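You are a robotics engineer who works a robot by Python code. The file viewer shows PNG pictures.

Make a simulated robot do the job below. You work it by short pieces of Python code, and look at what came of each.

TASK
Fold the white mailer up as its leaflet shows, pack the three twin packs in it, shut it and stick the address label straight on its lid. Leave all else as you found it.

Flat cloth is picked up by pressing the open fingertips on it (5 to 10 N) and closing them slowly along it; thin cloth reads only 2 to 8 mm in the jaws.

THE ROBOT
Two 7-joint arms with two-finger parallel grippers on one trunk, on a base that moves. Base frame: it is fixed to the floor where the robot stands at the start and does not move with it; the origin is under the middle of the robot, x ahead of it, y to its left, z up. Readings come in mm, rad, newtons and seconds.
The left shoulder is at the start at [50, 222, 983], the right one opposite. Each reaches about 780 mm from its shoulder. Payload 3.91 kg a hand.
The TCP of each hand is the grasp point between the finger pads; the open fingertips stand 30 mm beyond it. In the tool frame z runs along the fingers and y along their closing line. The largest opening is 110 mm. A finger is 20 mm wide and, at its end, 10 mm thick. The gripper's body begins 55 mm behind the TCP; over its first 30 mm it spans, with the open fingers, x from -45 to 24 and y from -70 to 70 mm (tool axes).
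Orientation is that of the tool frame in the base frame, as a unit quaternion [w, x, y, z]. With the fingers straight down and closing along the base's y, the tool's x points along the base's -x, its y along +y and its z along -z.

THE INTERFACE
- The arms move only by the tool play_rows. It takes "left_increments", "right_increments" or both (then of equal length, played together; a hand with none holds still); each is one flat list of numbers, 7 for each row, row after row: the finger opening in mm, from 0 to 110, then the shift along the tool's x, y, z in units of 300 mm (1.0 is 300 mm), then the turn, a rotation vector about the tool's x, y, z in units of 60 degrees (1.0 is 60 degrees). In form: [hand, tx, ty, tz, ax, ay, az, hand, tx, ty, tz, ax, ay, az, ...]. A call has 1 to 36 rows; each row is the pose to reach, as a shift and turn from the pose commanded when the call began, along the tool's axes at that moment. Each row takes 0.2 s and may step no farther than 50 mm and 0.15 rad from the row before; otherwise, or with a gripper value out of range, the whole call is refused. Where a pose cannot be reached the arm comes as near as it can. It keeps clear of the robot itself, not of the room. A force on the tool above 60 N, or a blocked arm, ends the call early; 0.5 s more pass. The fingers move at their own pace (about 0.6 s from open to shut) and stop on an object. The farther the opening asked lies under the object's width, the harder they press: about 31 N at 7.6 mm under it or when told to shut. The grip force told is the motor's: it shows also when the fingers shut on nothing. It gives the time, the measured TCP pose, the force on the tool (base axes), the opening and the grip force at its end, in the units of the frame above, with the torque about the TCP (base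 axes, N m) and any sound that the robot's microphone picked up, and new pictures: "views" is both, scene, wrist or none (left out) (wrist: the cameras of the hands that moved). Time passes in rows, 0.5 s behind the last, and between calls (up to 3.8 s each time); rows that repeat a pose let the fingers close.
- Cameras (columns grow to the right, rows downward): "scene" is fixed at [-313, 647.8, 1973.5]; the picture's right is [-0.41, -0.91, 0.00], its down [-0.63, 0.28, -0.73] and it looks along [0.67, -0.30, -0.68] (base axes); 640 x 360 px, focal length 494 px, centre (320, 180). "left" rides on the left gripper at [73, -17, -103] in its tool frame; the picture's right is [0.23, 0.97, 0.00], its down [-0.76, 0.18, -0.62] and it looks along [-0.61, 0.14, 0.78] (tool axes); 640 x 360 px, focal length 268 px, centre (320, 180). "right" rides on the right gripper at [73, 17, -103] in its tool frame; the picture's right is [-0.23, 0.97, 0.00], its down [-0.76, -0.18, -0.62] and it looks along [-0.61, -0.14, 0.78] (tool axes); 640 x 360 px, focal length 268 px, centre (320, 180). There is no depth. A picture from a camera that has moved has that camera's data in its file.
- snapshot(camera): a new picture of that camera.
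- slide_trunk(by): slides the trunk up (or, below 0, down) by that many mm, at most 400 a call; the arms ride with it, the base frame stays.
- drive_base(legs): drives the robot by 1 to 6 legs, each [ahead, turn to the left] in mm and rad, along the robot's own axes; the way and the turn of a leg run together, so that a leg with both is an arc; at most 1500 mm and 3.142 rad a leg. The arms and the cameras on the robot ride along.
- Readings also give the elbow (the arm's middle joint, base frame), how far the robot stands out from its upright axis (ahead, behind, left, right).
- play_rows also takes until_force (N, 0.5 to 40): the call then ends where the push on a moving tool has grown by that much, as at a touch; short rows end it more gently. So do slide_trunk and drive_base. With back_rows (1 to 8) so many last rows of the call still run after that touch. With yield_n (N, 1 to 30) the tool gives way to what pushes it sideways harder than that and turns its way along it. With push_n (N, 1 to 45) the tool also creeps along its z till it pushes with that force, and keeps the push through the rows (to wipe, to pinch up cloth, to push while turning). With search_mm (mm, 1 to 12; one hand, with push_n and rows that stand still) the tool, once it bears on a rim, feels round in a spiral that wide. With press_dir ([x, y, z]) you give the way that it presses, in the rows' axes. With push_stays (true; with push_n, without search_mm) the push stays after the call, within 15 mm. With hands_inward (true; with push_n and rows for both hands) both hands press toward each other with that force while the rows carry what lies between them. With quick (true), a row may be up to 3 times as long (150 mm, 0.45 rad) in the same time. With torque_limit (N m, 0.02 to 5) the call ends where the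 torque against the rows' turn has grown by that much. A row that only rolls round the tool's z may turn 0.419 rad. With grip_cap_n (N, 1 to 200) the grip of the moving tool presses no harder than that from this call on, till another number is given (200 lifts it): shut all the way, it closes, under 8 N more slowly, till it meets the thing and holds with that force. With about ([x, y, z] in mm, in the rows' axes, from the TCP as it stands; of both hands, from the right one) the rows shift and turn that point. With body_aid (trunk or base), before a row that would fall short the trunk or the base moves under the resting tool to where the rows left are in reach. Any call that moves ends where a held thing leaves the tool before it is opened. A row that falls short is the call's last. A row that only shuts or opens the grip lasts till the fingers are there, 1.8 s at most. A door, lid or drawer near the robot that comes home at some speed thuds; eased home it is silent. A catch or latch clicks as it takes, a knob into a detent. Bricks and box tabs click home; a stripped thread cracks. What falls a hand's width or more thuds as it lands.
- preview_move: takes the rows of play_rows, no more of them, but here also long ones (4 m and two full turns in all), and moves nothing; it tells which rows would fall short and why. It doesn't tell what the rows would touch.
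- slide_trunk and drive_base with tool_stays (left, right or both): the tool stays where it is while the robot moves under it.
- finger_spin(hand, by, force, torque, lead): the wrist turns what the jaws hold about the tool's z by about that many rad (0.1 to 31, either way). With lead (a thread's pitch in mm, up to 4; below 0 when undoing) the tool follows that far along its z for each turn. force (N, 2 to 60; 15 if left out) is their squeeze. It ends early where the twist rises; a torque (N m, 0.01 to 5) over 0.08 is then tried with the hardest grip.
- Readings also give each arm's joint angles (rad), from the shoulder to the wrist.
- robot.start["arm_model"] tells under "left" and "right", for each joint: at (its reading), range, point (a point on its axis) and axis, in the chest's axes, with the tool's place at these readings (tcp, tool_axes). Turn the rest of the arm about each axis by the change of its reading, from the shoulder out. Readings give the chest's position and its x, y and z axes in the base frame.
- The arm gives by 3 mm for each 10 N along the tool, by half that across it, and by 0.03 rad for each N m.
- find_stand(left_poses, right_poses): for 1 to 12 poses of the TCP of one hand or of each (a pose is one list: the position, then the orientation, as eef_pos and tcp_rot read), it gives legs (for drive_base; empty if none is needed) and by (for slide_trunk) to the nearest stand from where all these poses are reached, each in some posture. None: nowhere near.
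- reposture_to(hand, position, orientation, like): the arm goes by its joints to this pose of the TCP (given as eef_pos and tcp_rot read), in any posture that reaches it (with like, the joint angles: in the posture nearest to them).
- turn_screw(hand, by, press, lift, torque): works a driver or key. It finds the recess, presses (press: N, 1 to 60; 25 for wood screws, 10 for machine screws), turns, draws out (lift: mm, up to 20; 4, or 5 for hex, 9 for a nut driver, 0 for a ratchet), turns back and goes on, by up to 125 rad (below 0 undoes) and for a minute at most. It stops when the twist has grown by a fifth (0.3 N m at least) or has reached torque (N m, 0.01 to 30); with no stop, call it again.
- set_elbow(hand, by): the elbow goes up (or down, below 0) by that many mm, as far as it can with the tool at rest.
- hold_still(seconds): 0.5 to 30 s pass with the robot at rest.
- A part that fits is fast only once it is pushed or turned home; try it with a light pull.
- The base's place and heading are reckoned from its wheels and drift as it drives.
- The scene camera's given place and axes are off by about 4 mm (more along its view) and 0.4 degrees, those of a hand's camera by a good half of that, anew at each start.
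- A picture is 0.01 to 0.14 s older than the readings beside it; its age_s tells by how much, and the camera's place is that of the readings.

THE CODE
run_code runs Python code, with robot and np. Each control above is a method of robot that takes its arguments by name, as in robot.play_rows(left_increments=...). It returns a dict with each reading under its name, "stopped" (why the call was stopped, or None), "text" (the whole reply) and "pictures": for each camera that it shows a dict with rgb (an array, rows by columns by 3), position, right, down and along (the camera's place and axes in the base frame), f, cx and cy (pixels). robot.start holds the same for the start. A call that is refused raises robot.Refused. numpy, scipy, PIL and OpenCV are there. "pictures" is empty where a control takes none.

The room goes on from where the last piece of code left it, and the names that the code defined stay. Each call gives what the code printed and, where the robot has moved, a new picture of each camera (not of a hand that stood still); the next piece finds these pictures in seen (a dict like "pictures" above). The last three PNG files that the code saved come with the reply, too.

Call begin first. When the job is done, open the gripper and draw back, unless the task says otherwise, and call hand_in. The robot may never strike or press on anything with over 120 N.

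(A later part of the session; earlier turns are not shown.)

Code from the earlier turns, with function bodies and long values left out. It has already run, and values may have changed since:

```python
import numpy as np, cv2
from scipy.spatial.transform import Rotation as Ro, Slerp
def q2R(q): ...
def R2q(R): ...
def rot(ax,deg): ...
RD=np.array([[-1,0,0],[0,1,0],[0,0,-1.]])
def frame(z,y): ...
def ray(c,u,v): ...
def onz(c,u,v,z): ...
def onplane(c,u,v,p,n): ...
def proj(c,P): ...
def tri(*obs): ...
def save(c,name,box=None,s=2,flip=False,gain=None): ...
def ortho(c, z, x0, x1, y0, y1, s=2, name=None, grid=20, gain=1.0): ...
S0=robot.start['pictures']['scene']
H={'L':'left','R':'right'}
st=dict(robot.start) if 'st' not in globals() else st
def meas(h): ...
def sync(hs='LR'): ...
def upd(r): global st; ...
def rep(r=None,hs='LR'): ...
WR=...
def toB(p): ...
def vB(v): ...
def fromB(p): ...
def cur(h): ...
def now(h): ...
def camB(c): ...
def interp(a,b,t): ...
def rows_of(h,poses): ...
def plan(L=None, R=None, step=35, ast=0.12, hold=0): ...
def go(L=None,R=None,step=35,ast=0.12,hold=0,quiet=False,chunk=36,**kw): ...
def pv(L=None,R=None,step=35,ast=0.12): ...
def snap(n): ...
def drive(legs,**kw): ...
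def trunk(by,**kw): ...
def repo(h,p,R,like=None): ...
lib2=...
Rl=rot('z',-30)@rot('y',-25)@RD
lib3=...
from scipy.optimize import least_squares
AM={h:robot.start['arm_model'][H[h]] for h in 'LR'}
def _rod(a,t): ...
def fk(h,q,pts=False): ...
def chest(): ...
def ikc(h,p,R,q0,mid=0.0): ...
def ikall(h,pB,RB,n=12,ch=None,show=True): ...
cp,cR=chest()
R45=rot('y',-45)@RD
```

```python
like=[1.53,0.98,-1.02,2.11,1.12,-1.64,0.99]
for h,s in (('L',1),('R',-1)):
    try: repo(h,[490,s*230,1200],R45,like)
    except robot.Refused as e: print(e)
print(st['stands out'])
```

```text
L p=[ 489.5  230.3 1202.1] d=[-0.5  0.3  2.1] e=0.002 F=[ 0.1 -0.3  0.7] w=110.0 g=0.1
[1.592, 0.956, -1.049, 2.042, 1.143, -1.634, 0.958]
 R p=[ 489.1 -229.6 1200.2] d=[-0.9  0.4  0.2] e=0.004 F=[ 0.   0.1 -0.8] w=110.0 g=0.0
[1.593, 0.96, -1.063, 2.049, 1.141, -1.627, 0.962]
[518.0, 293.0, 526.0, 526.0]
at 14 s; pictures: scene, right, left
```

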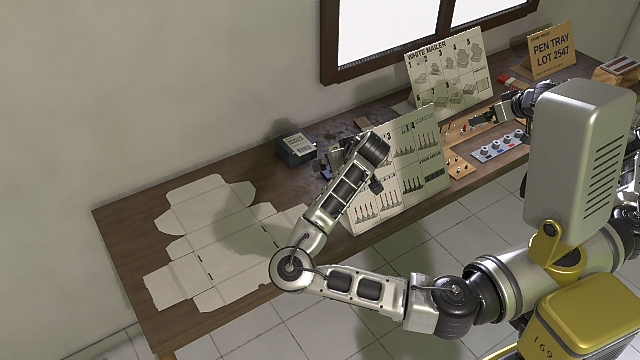

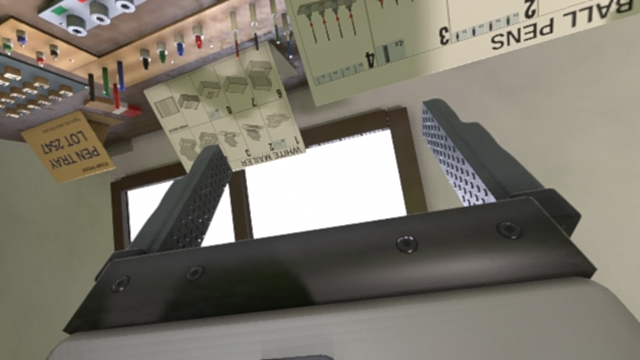

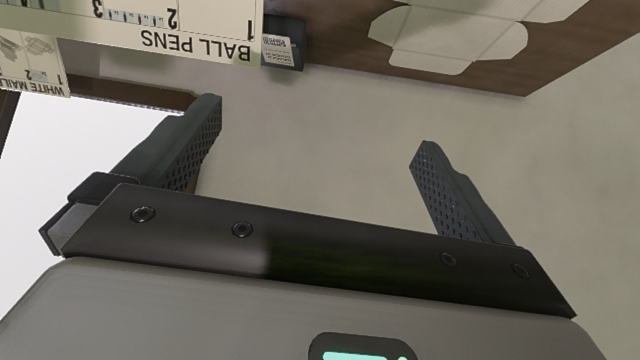

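```python
Rr=seen['right']; Ll=seen['left']
print('pens TL',tri((S0,329,146.5),(Ll,262,66)))
print('pens TR',tri((S0,433,103.5),(Rr,316,106)))
print('mailer TL',tri((S0,404,54),(Rr,305,151)))
print('mailer BR',tri((S0,493,96),(Rr,143,91)))
drive([[0,-1.05],[430,0],[0,1.05+0.1]])
```

```text
pens TL (array([ 710.4,  162. , 1044.7]), [0.4, 0.4])
pens TR (array([ 784.1, -254.1, 1041.7]), [6.0, 6.0])
mailer TL (array([1115.8, -344.2, 1032.8]), [3.9, 3.9])
mailer BR (array([1008. , -753.6,  798.1]), [7.0, 7.0])
 L p=[ 687.3  -90.6 1197.8] d=[0. 0. 0.] e=0.000 F=[ 0.6 -1.2 -0.3] w=110.0 g=0.1
 R p=[ 725.1 -548.4 1200.2] d=[0. 0. 0.] e=0.000 F=[-0.3 -0.8  0.1] w=110.0 g=0.0
[218.1, -358.0, 0.08] [518.0, 293.0, 526.0, 527.0]
at 22 s; pictures: scene, right, left
```

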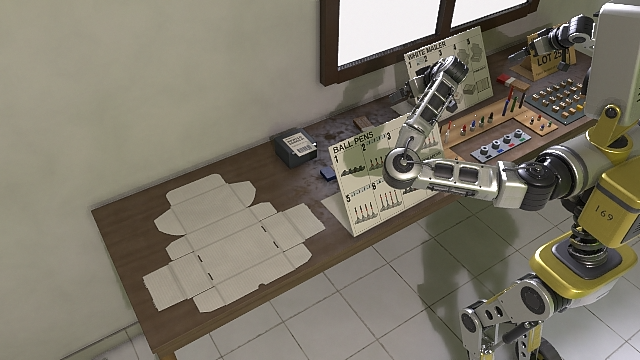

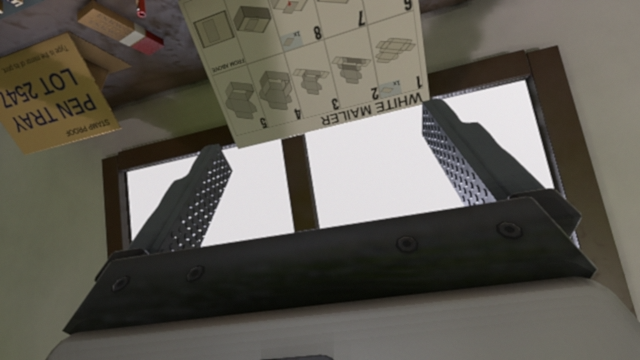

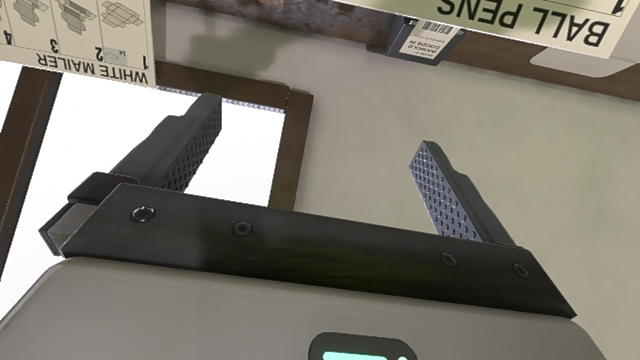

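```python
drive([[70,0]])
Rv=rot('z',8)@rot('y',-42)@RD
def tcp_for_cam(h,c,R): return np.array(c,float)-R@np.array([73,-17 if h=='L' else 17,-103.])
p=tcp_for_cam('R',[850,-570,1040],Rv); print(p)
Rl=rot('z',15)@rot('y',-5)@RD
pv(R=(p,Rv,110),L=([830,-20,1150],Rl,110))
```

```text
L p=[ 759.   -83.9 1198.7] d=[0. 0. 0.] e=0.000 F=[ 0.1  0.3 -0.9] w=110.0 g=0.1
 R p=[ 794.  -543.8 1200.3] d=[0. 0. 0.] e=0.000 F=[-0.5 -0.8 -0.5] w=110.0 g=0.0
[290.7, -352.3, 0.081] [519.0, 293.0, 526.0, 526.0]
[ 974.3 -569.7 1012.3]
8 rows: every row is in reach
at 23 s; pictures: scene, right, left
```

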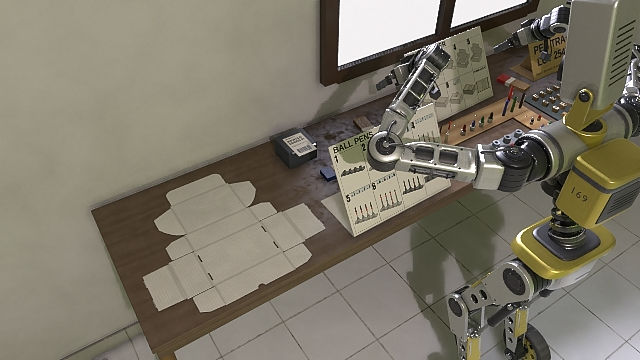

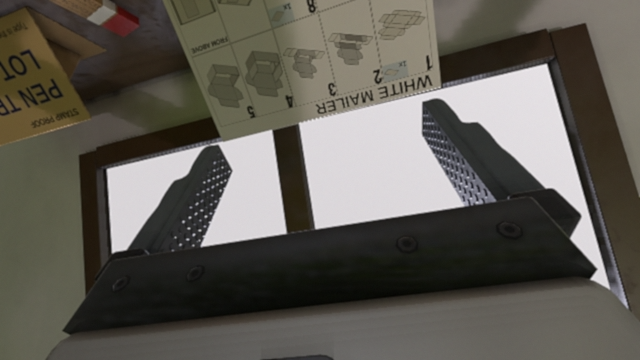

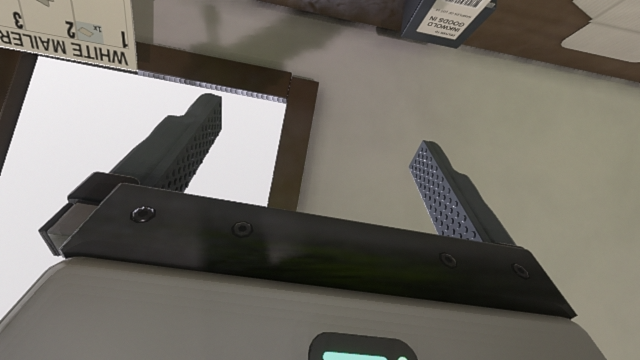

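```python
r=go(R=(p,Rv,110),L=([830,-20,1160],Rl,110),hold=1)
c=snap('right'); save(c,'a.png',box=(60,0,560,230),s=3.6,flip=True,gain=1.5)
c=snap('left'); save(c,'b.png',box=(0,0,640,240),s=3,flip=True,gain=1.3)
```

```text
L p=[ 829.2  -19.7 1161.3] d=[-0.8  0.3  1.3] e=0.003 F=[-0.4  0.1  0.6] w=110.0 g=0.0
 R p=[ 974.1 -567.4 1010.1] d=[-0.2  2.3 -2.2] e=0.007 F=[-0.9  0.6 -0.2] w=110.0 g=0.0
at 25 s; pictures: scene, right, left, a.png, b.png
```

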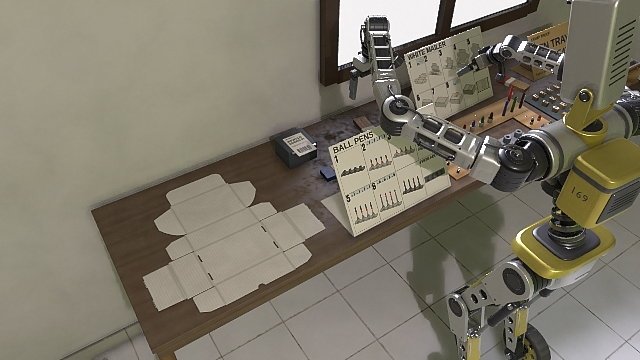

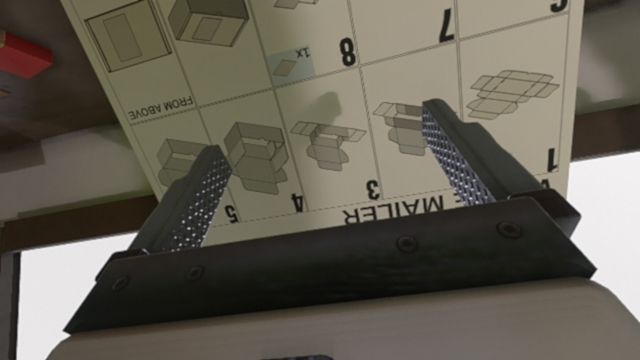

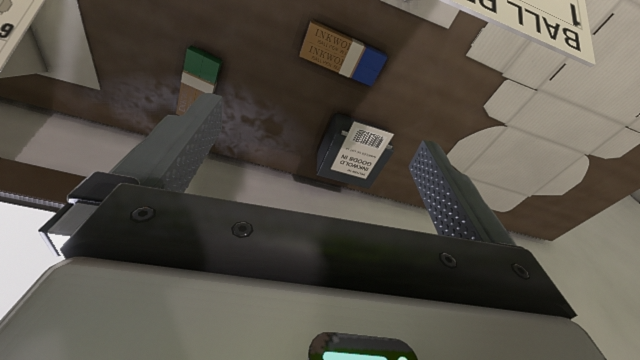

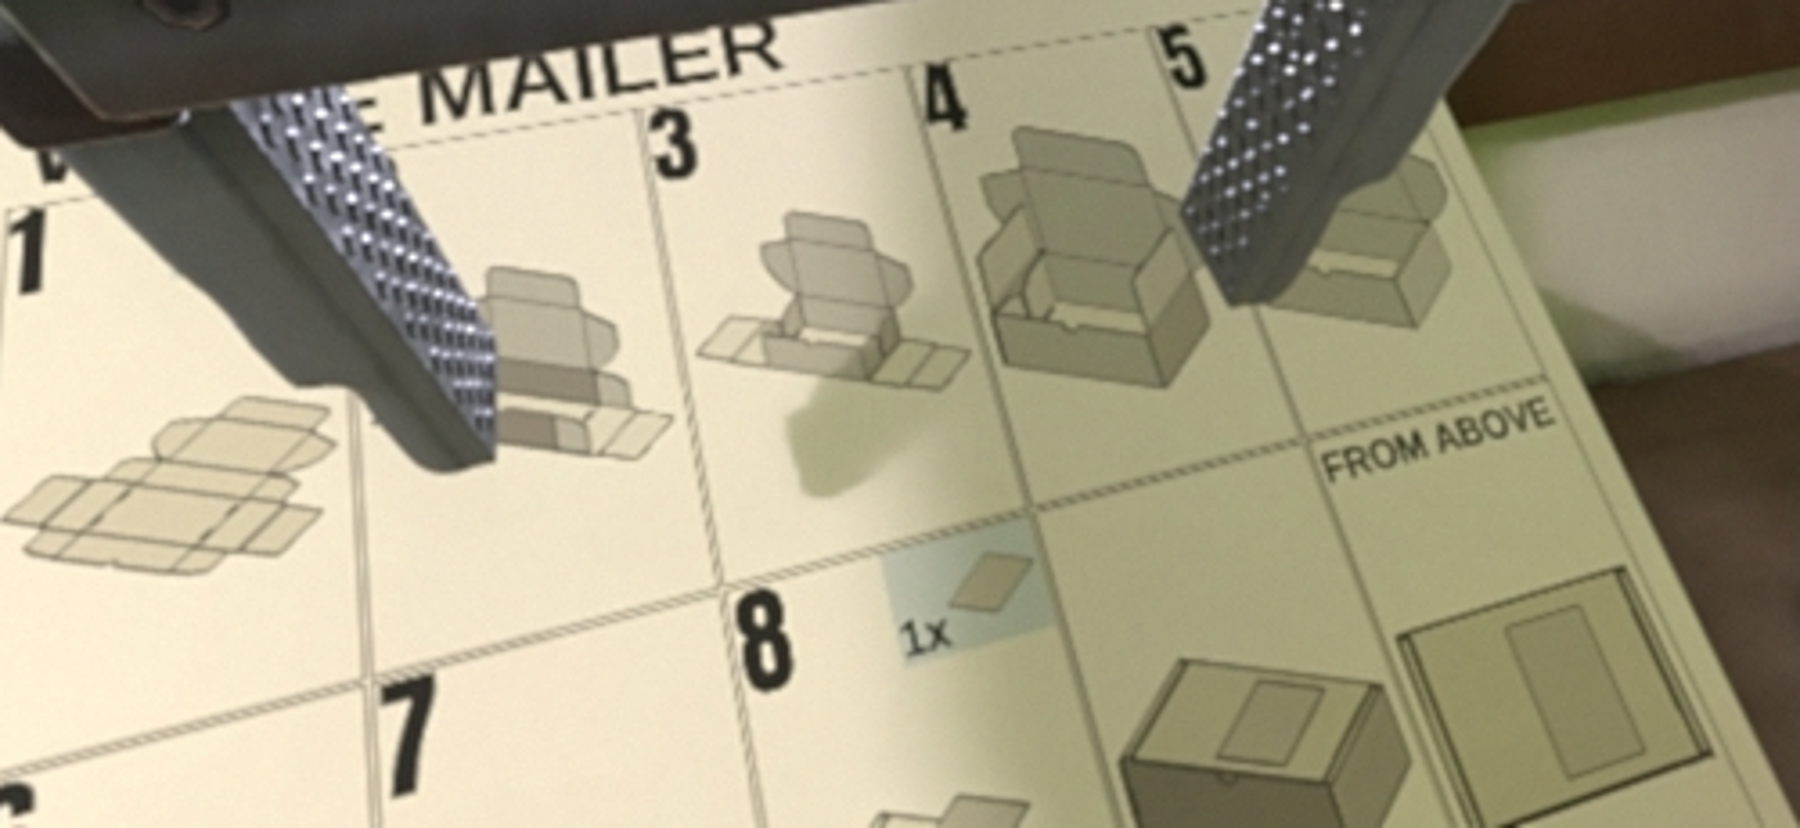

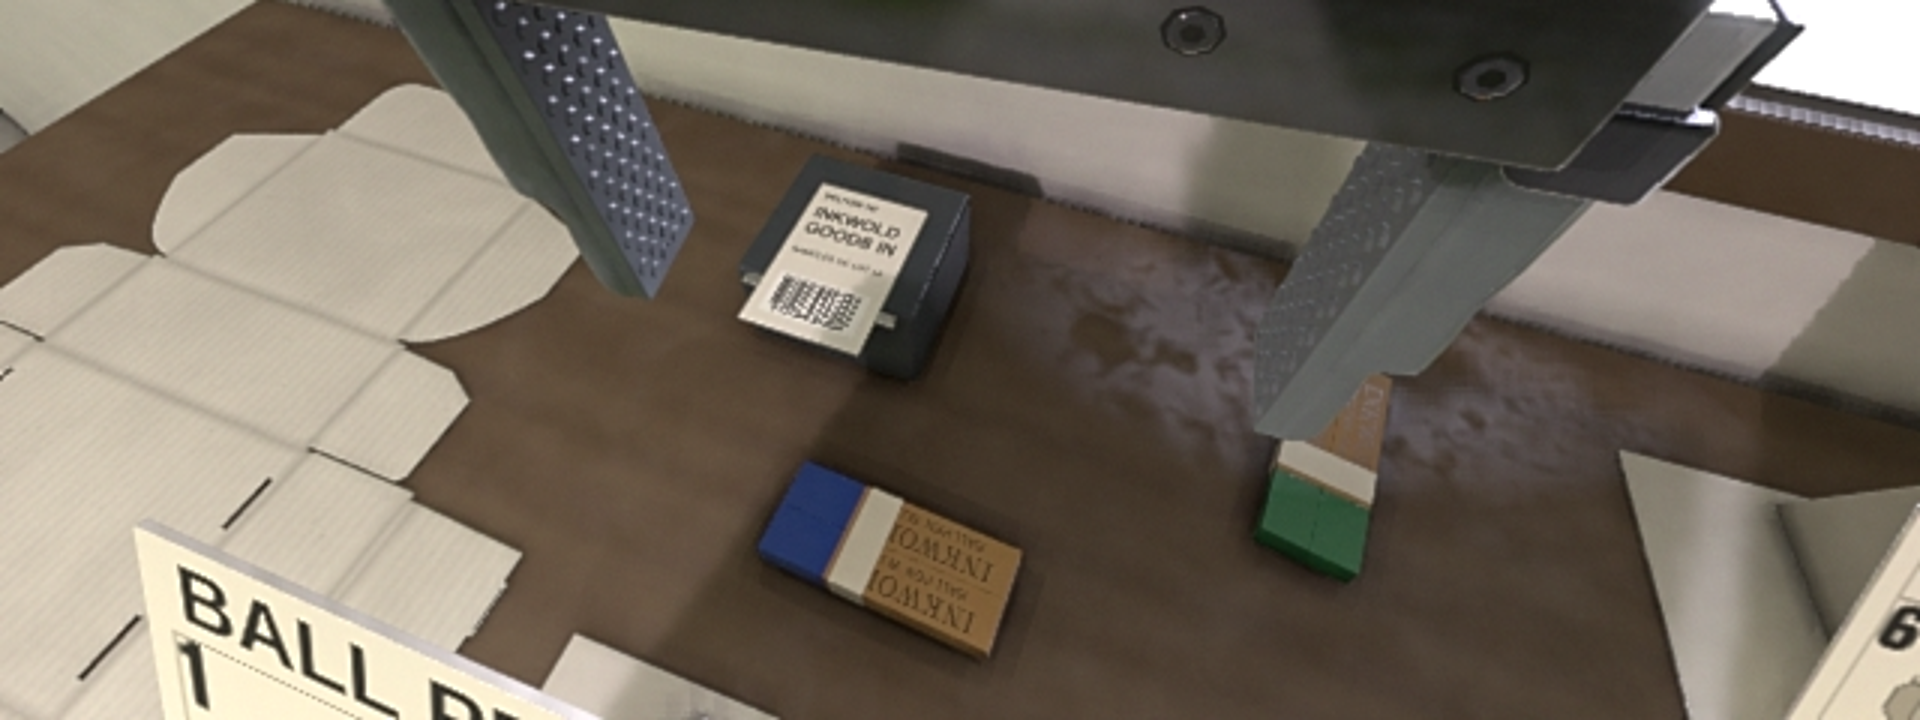

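```python
CL1=snap('left')
Rv2=rot('z',8)@rot('y',-20)@RD
r=go(R=(tcp_for_cam('R',[870,-560,1050],Rv2),Rv2,110),hold=1)
c=snap('right'); save(c,'a.png',box=(60,0,600,230),s=3.4,flip=True,gain=1.3); CR2=c
Rv3=rot('z',8)@rot('y',-55)@RD
r=go(R=(tcp_for_cam('R',[870,-560,1060],Rv3),Rv3,110),hold=1)
c=snap('right'); save(c,'b.png',box=(60,0,600,230),s=3.4,flip=True,gain=1.3)
```

```text
R p=[ 974.1 -561.2  978.1] d=[-1.1  1.2 -0.1] e=0.005 F=[0.1 0.3 0.6] w=110.0 g=0.2
 R p=[ 998.7 -558.6 1062. ] d=[1.3 0.7 1.3] e=0.004 F=[-0.6 -0.3  0.4] w=110.0 g=0.1
at 29 s; pictures: scene, right, a.png, b.png
```

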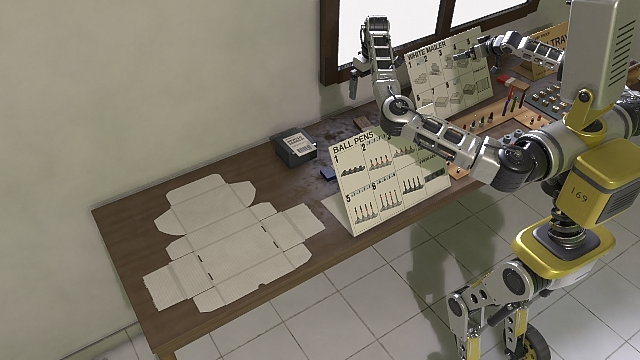

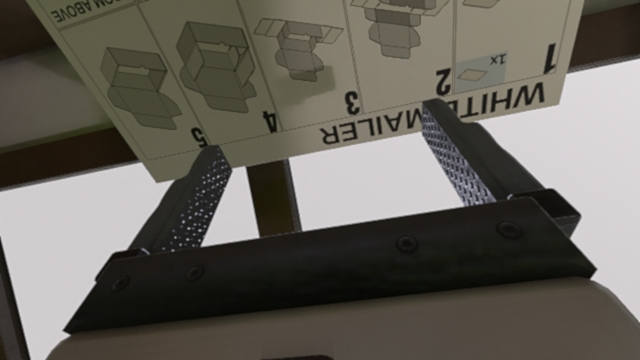

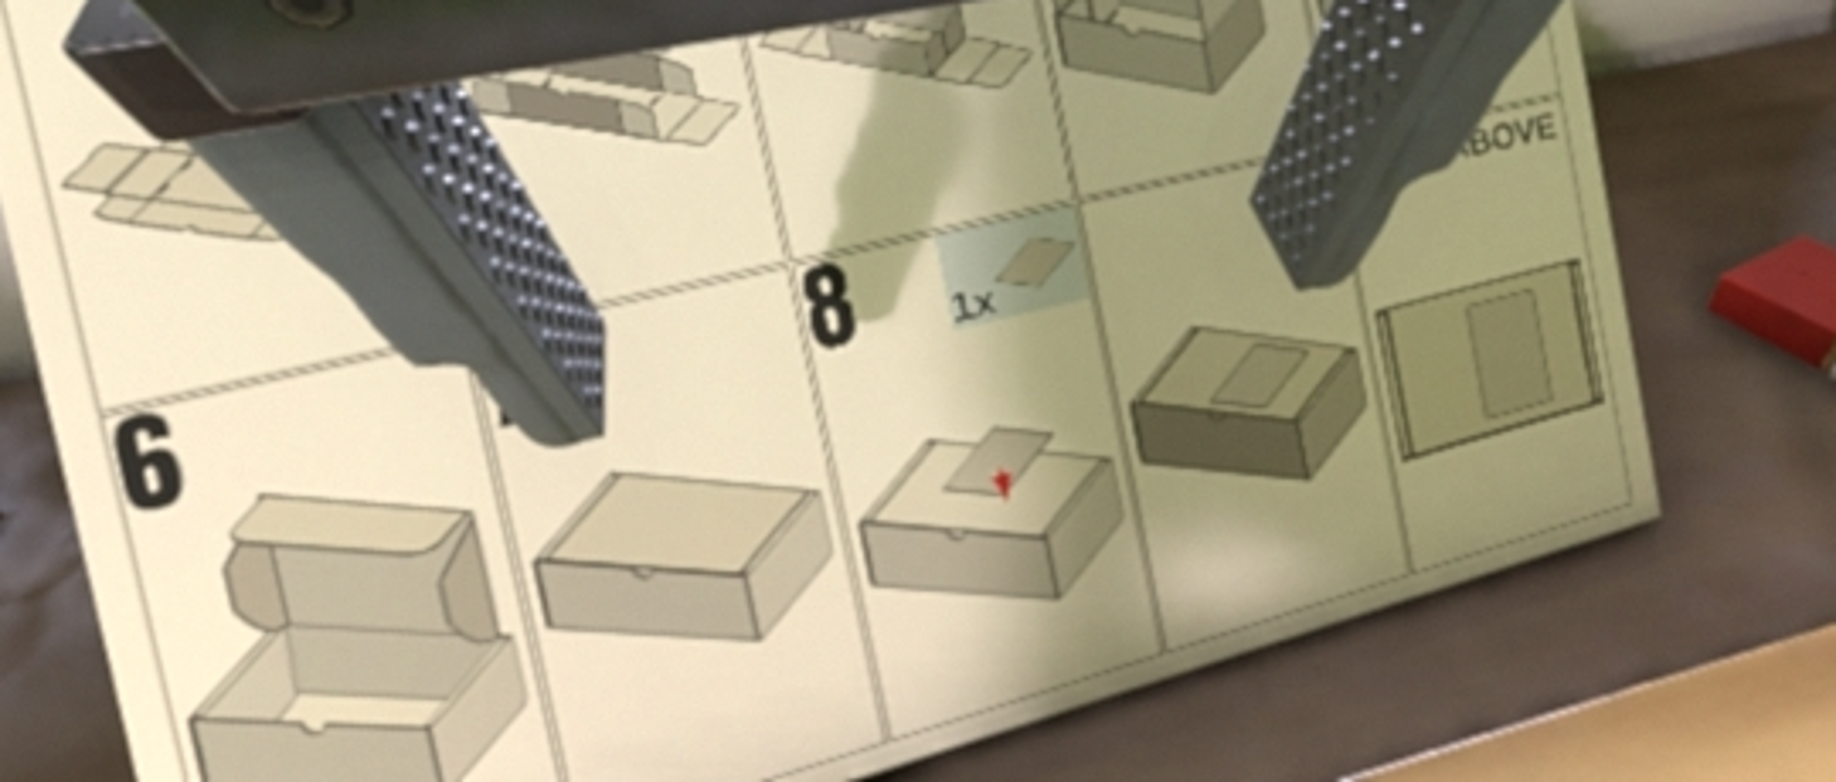

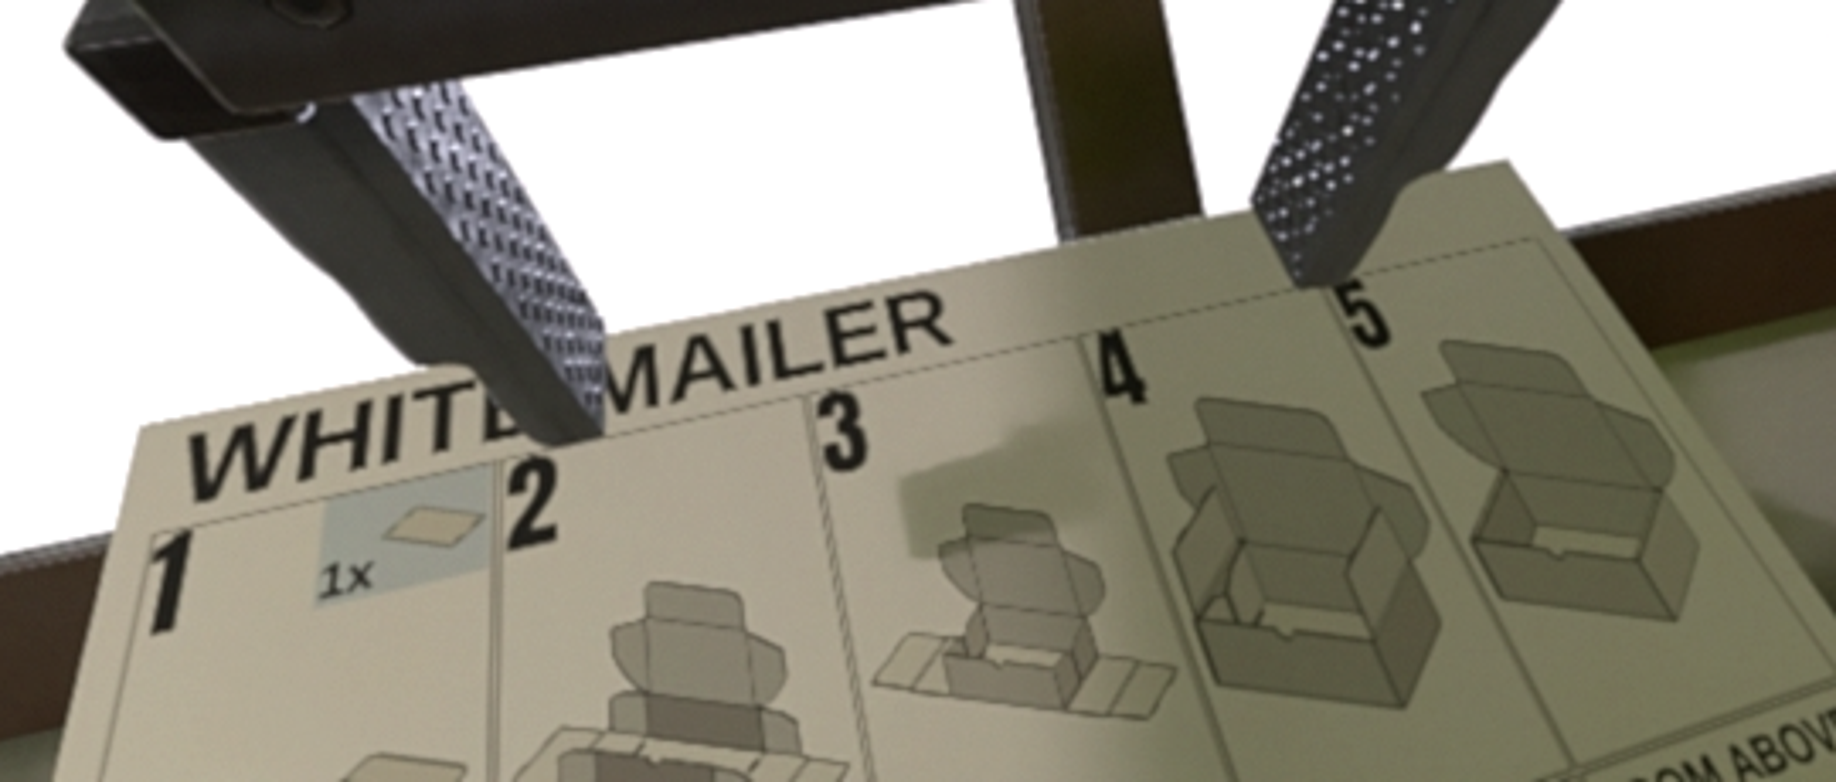

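```python
Rv=rot('z',-30)@rot('y',-20)@RD
r=go(R=[([930,-600,1150],rot('z',-10)@rot('y',-35)@RD,110),([880,-800,1120],Rv,110)],hold=1)
CR3=snap('right')
ortho(CR3,790,850,1250,-1150,-650,s=2.4,name='a.png',grid=50,gain=1.4)
ortho(CL1,790,750,1150,-350,300,s=2.4,name='b.png',grid=50,gain=1.4)
```

```text
 R p=[ 882.7 -800.6 1118.5] d=[ 2.7 -0.6 -1.5] e=0.004 F=[ 0.2  0.  -0.4] w=110.0 g=0.0
at 31 s; pictures: scene, right, a.png, b.png
```

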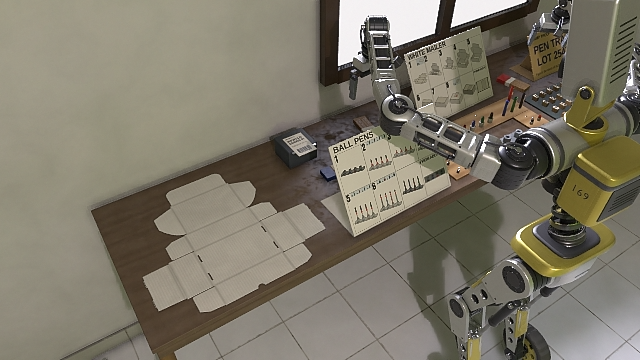

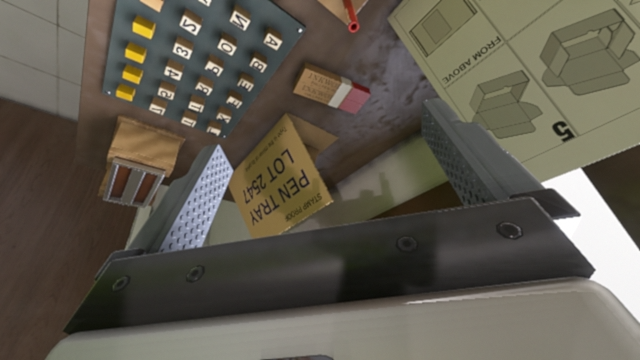

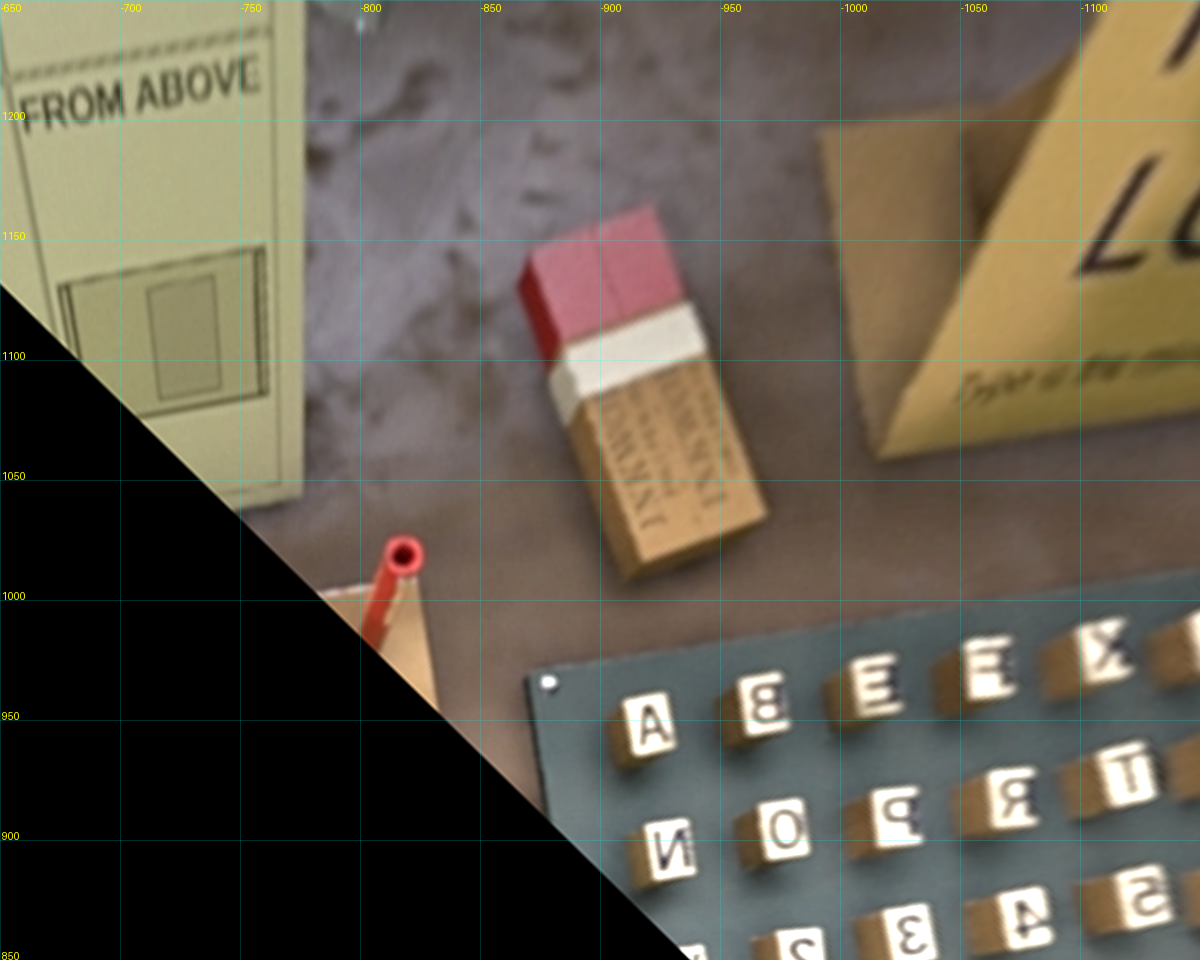

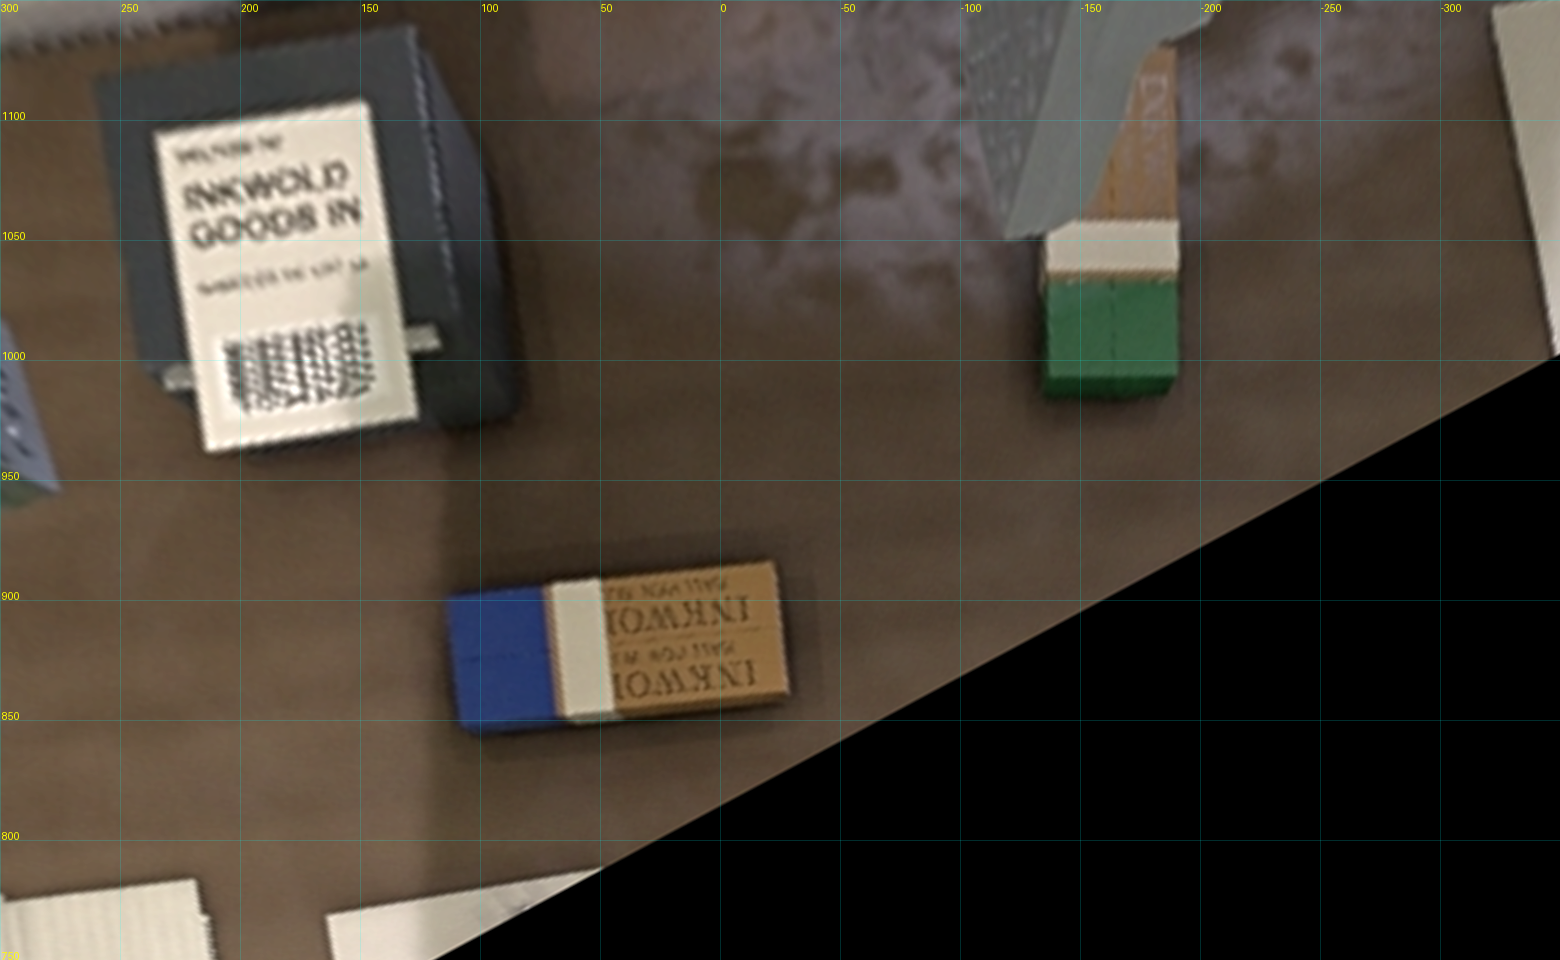

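```python
def basepose():
    x,y,th=st['robot x, y, heading']; return np.array([x,y,0.]),Ro.from_rotvec([0,0,th]).as_matrix()
def carry(z=1200,x=490):
    b,Rb=basepose()
    return go(L=(toB(b+Rb@np.array([x,230,z])),WR.T@Rb@R45,None),R=(toB(b+Rb@np.array([x,-230,z])),WR.T@Rb@R45,None))
carry()
drive([[-230,0]])
x,y,th=st['robot x, y, heading']
tg=np.array([662,489])-620*np.array([np.cos(.152),np.sin(.152)])
d=tg-np.array([x,y]); a=np.arctan2(d[1],d[0]); print(tg,a,np.linalg.norm(d))
drive([[0,a-th],[float(np.linalg.norm(d)),0],[0,0.152-a]])
```

```text
L p=[ 760.8  -84.1 1202.3] d=[-0.1 -0.8  2.3] e=0.003 F=[-0.3 -0.4 -0.1] w=110.0 g=0.0
 R p=[ 800.8 -540.7 1203.7] d=[2.7 1.1 3.7] e=0.003 F=[-0.9  1.   0.6] w=110.0 g=0.0
 L p=[ 530.1 -103.4 1202.6] d=[0. 0. 0.] e=0.000 F=[-0.7  1.1  0.3] w=110.0 g=0.1
 R p=[ 573.  -559.4 1203. ] d=[0. 0. 0.] e=0.000 F=[ 0.3  0.2 -0.2] w=110.0 g=0.1
[59.9, -373.1, 0.08] [524.0, 293.0, 530.0, 521.0]
[ 49.1 395.1] 1.584790758941003 768.2976999202394
 L p=[ 513.5  703.7 1202. ] d=[0. 0. 0.] e=0.000 F=[0.7 0.  0.3] w=110.0 g=0.0
 R p=[ 592.9  251.8 1201.3] d=[0. 0. 0.] e=0.000 F=[ 0.4  0.2 -0.1] w=110.0 g=0.1
[68.2, 397.0, 0.166] [524.0, 293.0, 530.0, 521.0]
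at 47 s; pictures: scene, right, left
```

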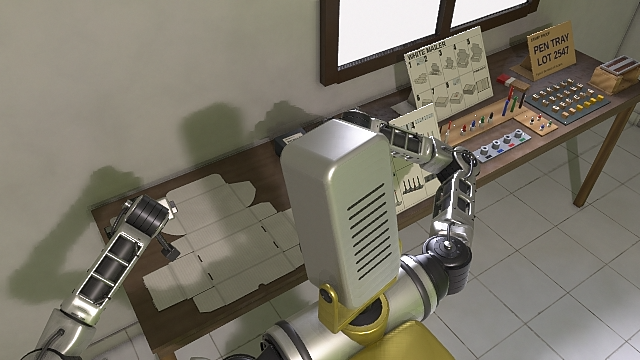

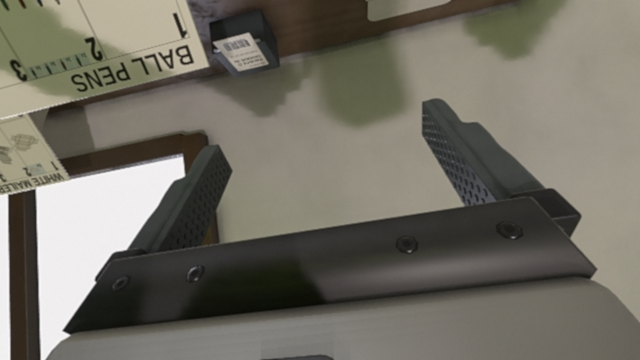

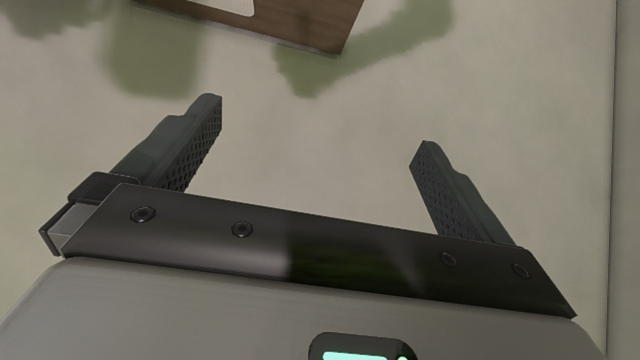

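```python
WO=np.array([662,489,770.]); WR=rot('z',8.7)
drive([[140,-0.012]])
print(toB(basepose()[0]))
Rd=rot('y',-8)@RD
r=go(L=([-60,130,330],Rd,110),R=([-60,-130,330],Rd,110),hold=1)
cl=snap('left'); cr=snap('right')
ortho(cl,2,-200,420,-340,340,s=2,name='a.png',gain=1.2)
ortho(cr,2,-200,420,-340,340,s=2,name='b.png',gain=1.2)
```

```text
L p=[ 27.2 229.8 432.1] d=[0. 0. 0.] e=0.000 F=[ 0.6 -0.2  0.5] w=110.0 g=0.1
 R p=[  29.8 -229.1  432.3] d=[0. 0. 0.] e=0.000 F=[ 0.2 -0.8 -0.6] w=110.0 g=0.0
[202.0, 414.9, 0.155] [525.0, 293.0, 530.0, 521.0]
[-465.9   -3.7 -770. ]
 L p=[-60.8 129.6 328.3] d=[-0.8 -0.4 -1.7] e=0.007 F=[ 0.3  0.4 -0.4] w=110.0 g=0.0
 R p=[ -59.7 -130.1  331. ] d=[ 0.3 -0.1  1. ] e=0.002 F=[ 0.1 -0.5 -0.3] w=110.0 g=0.1
at 50 s; pictures: scene, right, left, a.png, b.png
```

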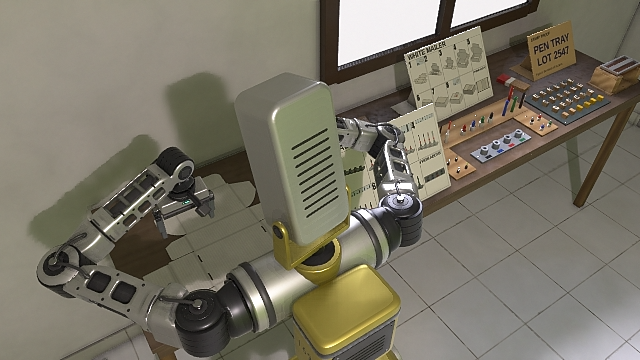

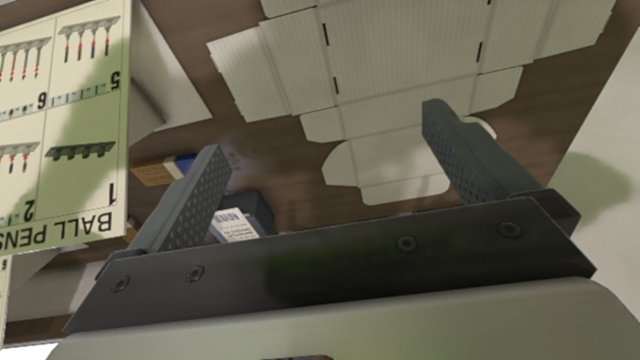

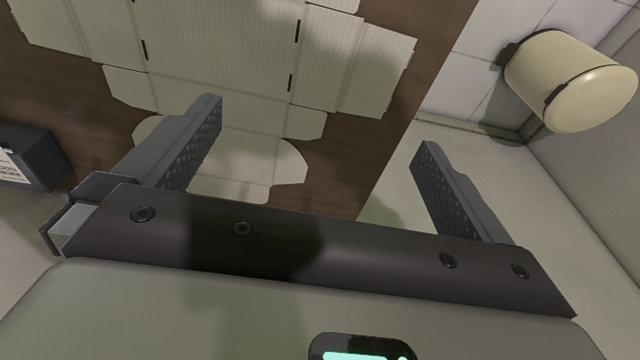

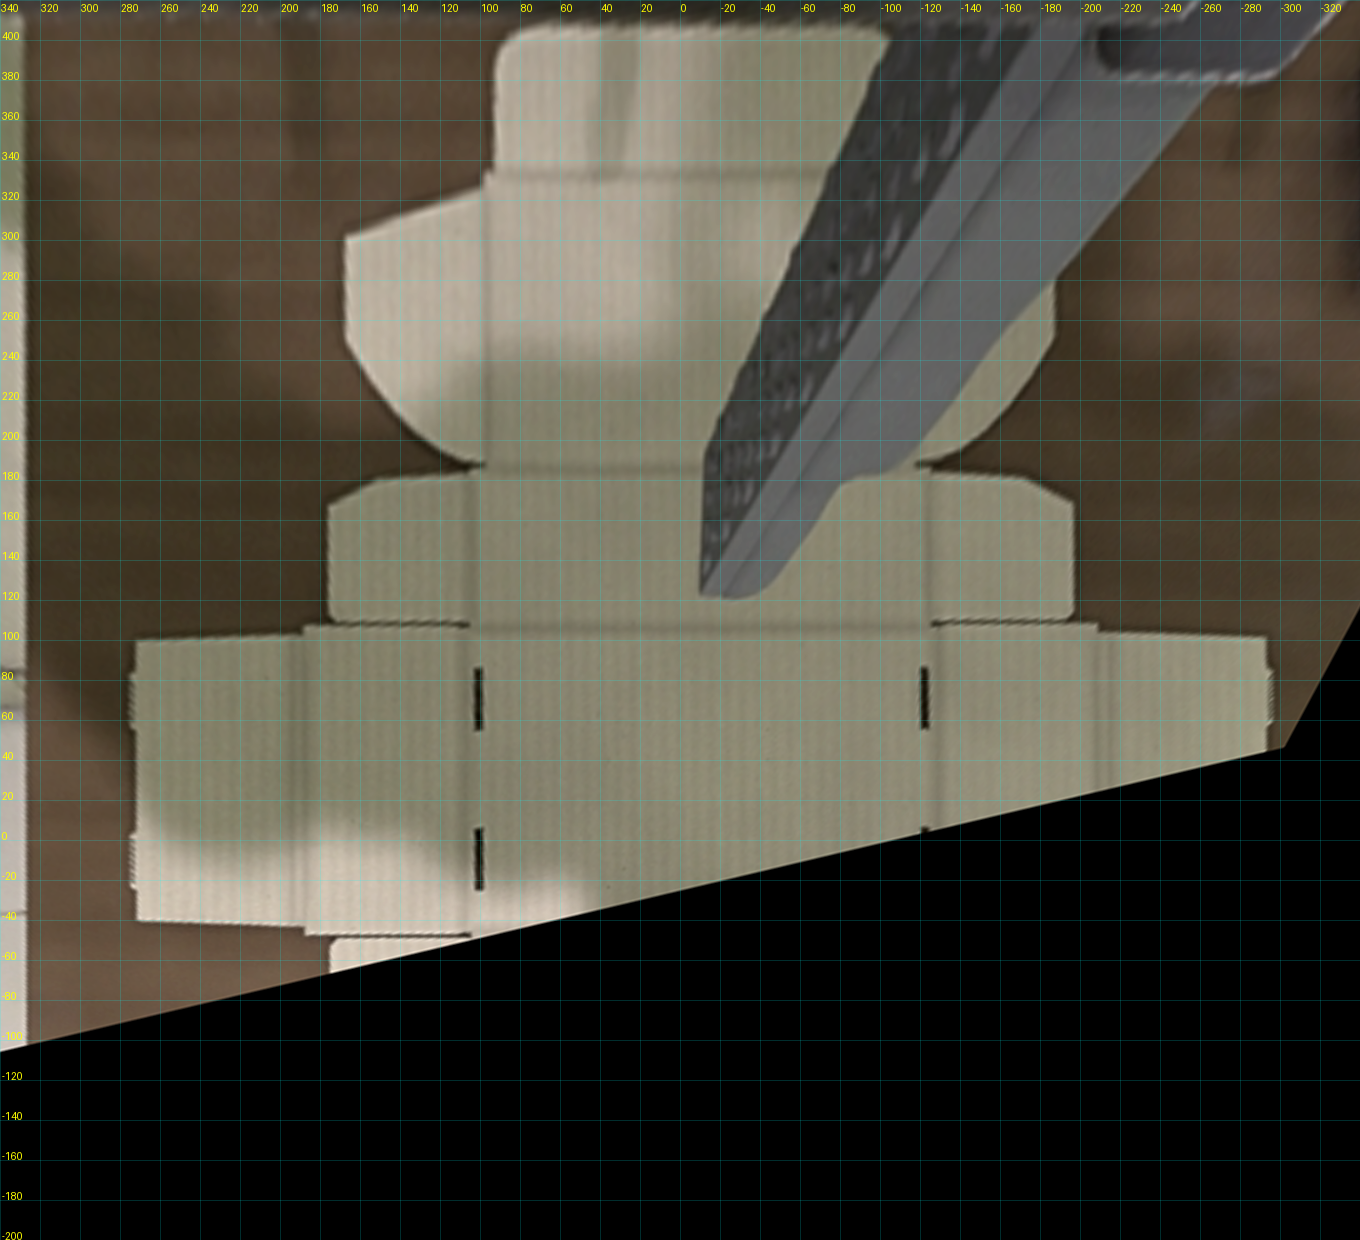

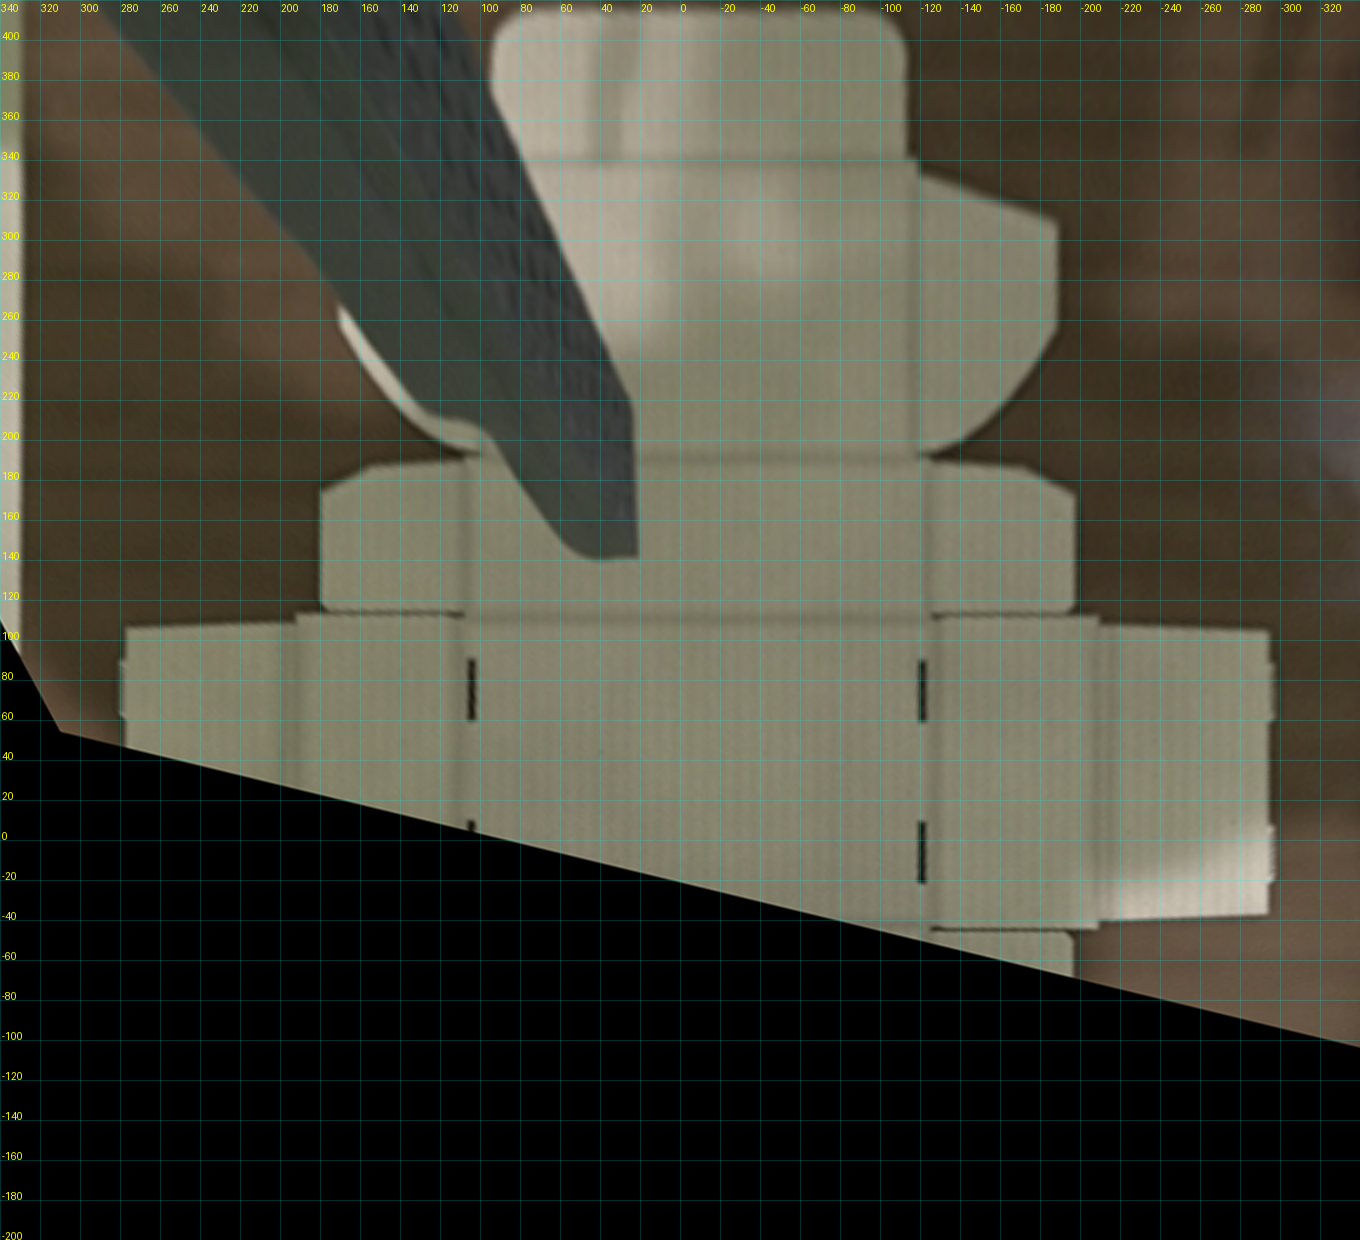

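```python
go(L=([-40,130,330],RD,0),R=([-60,-150,330],RD,0),quiet=True)
trunk(-100)
go(L=([20,40,70],RD,0),hold=1)
def touch(h,v,dist,F=4,step=3,show=True):
    p,R=cur(h); v=np.array(v,float); v/=np.linalg.norm(v)
    r=go(**{h:(p+v*dist,R,None)},step=step,until_force=F,quiet=not show)
    return r
r=touch('L',[0,0,-1],50,F=4,step=2)
print(r['text'])
```

```text
L p=[-41.9 130.  229.7] d=[0. 0. 0.] e=0.000 F=[-0.4 -1.3 -0.1] w=0.0 g=23.5
 R p=[ -59.4 -150.7  231.4] d=[0. 0. 0.] e=0.000 F=[ 0.2  0.3 -0.1] w=0.0 g=24.5
[203.5, 417.0, 1106.7] [-349.0, 134.0]
 L p=[18.7 40.1 69.4] d=[-1.3  0.1 -0.6] e=0.003 F=[0.3 0.4 0.2] w=0.0 g=23.2
STOP stopped in row 16 (left hand): the force on the tool changed by as much as was asked; the commanded pose now lies on the row's line, as far along as the tool got
 L p=[21.8 39.6 43.8] d=[0. 0. 0.] e=0.000 F=[-0.  -0.2  0.8] w=0.0 g=23.5
clock: 58.1
left_eef_pos: [677.6, 531.4, 813.8]
left_tcp_rot: [0.0, -0.075, 0.997, 0.0]
left_contact_force: [0.0, -0.2, 0.8]
left_ft_torque: [-0.03, 0.02, 0.01]
left_gripper_width: 0.0
left_grasp_force: 23.5
left_joint angles: [1.318, 0.272, -1.553, 1.337, 1.346, -1.466, 1.073]
left_elbow: [490.6, 747.8, 1039.5]
right_eef_pos: [625.2, 330.7, 999.6]
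right_tcp_rot: [0.0, -0.077, 0.997, 0.003]
right_contact_force: [0.2, -0.2, 0.0]
right_ft_torque: [0.0, -0.02, -0.01]
right_gripper_width: 0.0
right_grasp_force: 24.4
right_joint angles: [1.456, 0.684, -1.155, 1.908, 1.599, -1.918, 1.208]
right_elbow: [550.3, 68.4, 1091.9]
left joints allow a turn about the tool's z of: [4.014, -1.92]
trunk travel left (down, up): [-353.0, 130.0]
robot x, y, heading: [202.5, 414.9, 0.155]
stands out: [532.0, 293.0, 344.0, 464.0]
chest position: [202.2, 417.6, 1110.8]
chest axes: [[0.9884, 0.1519, 0.0001], [-0.1519, 0.9884, 0.0], [-0.0001, 0.0, 1.0]]
stopped in row 16 (left hand): the force on the tool changed by as much as was asked; the commanded pose now lies on the row's line, as far along as the tool got
at 58 s; pictures: scene, right, left
```

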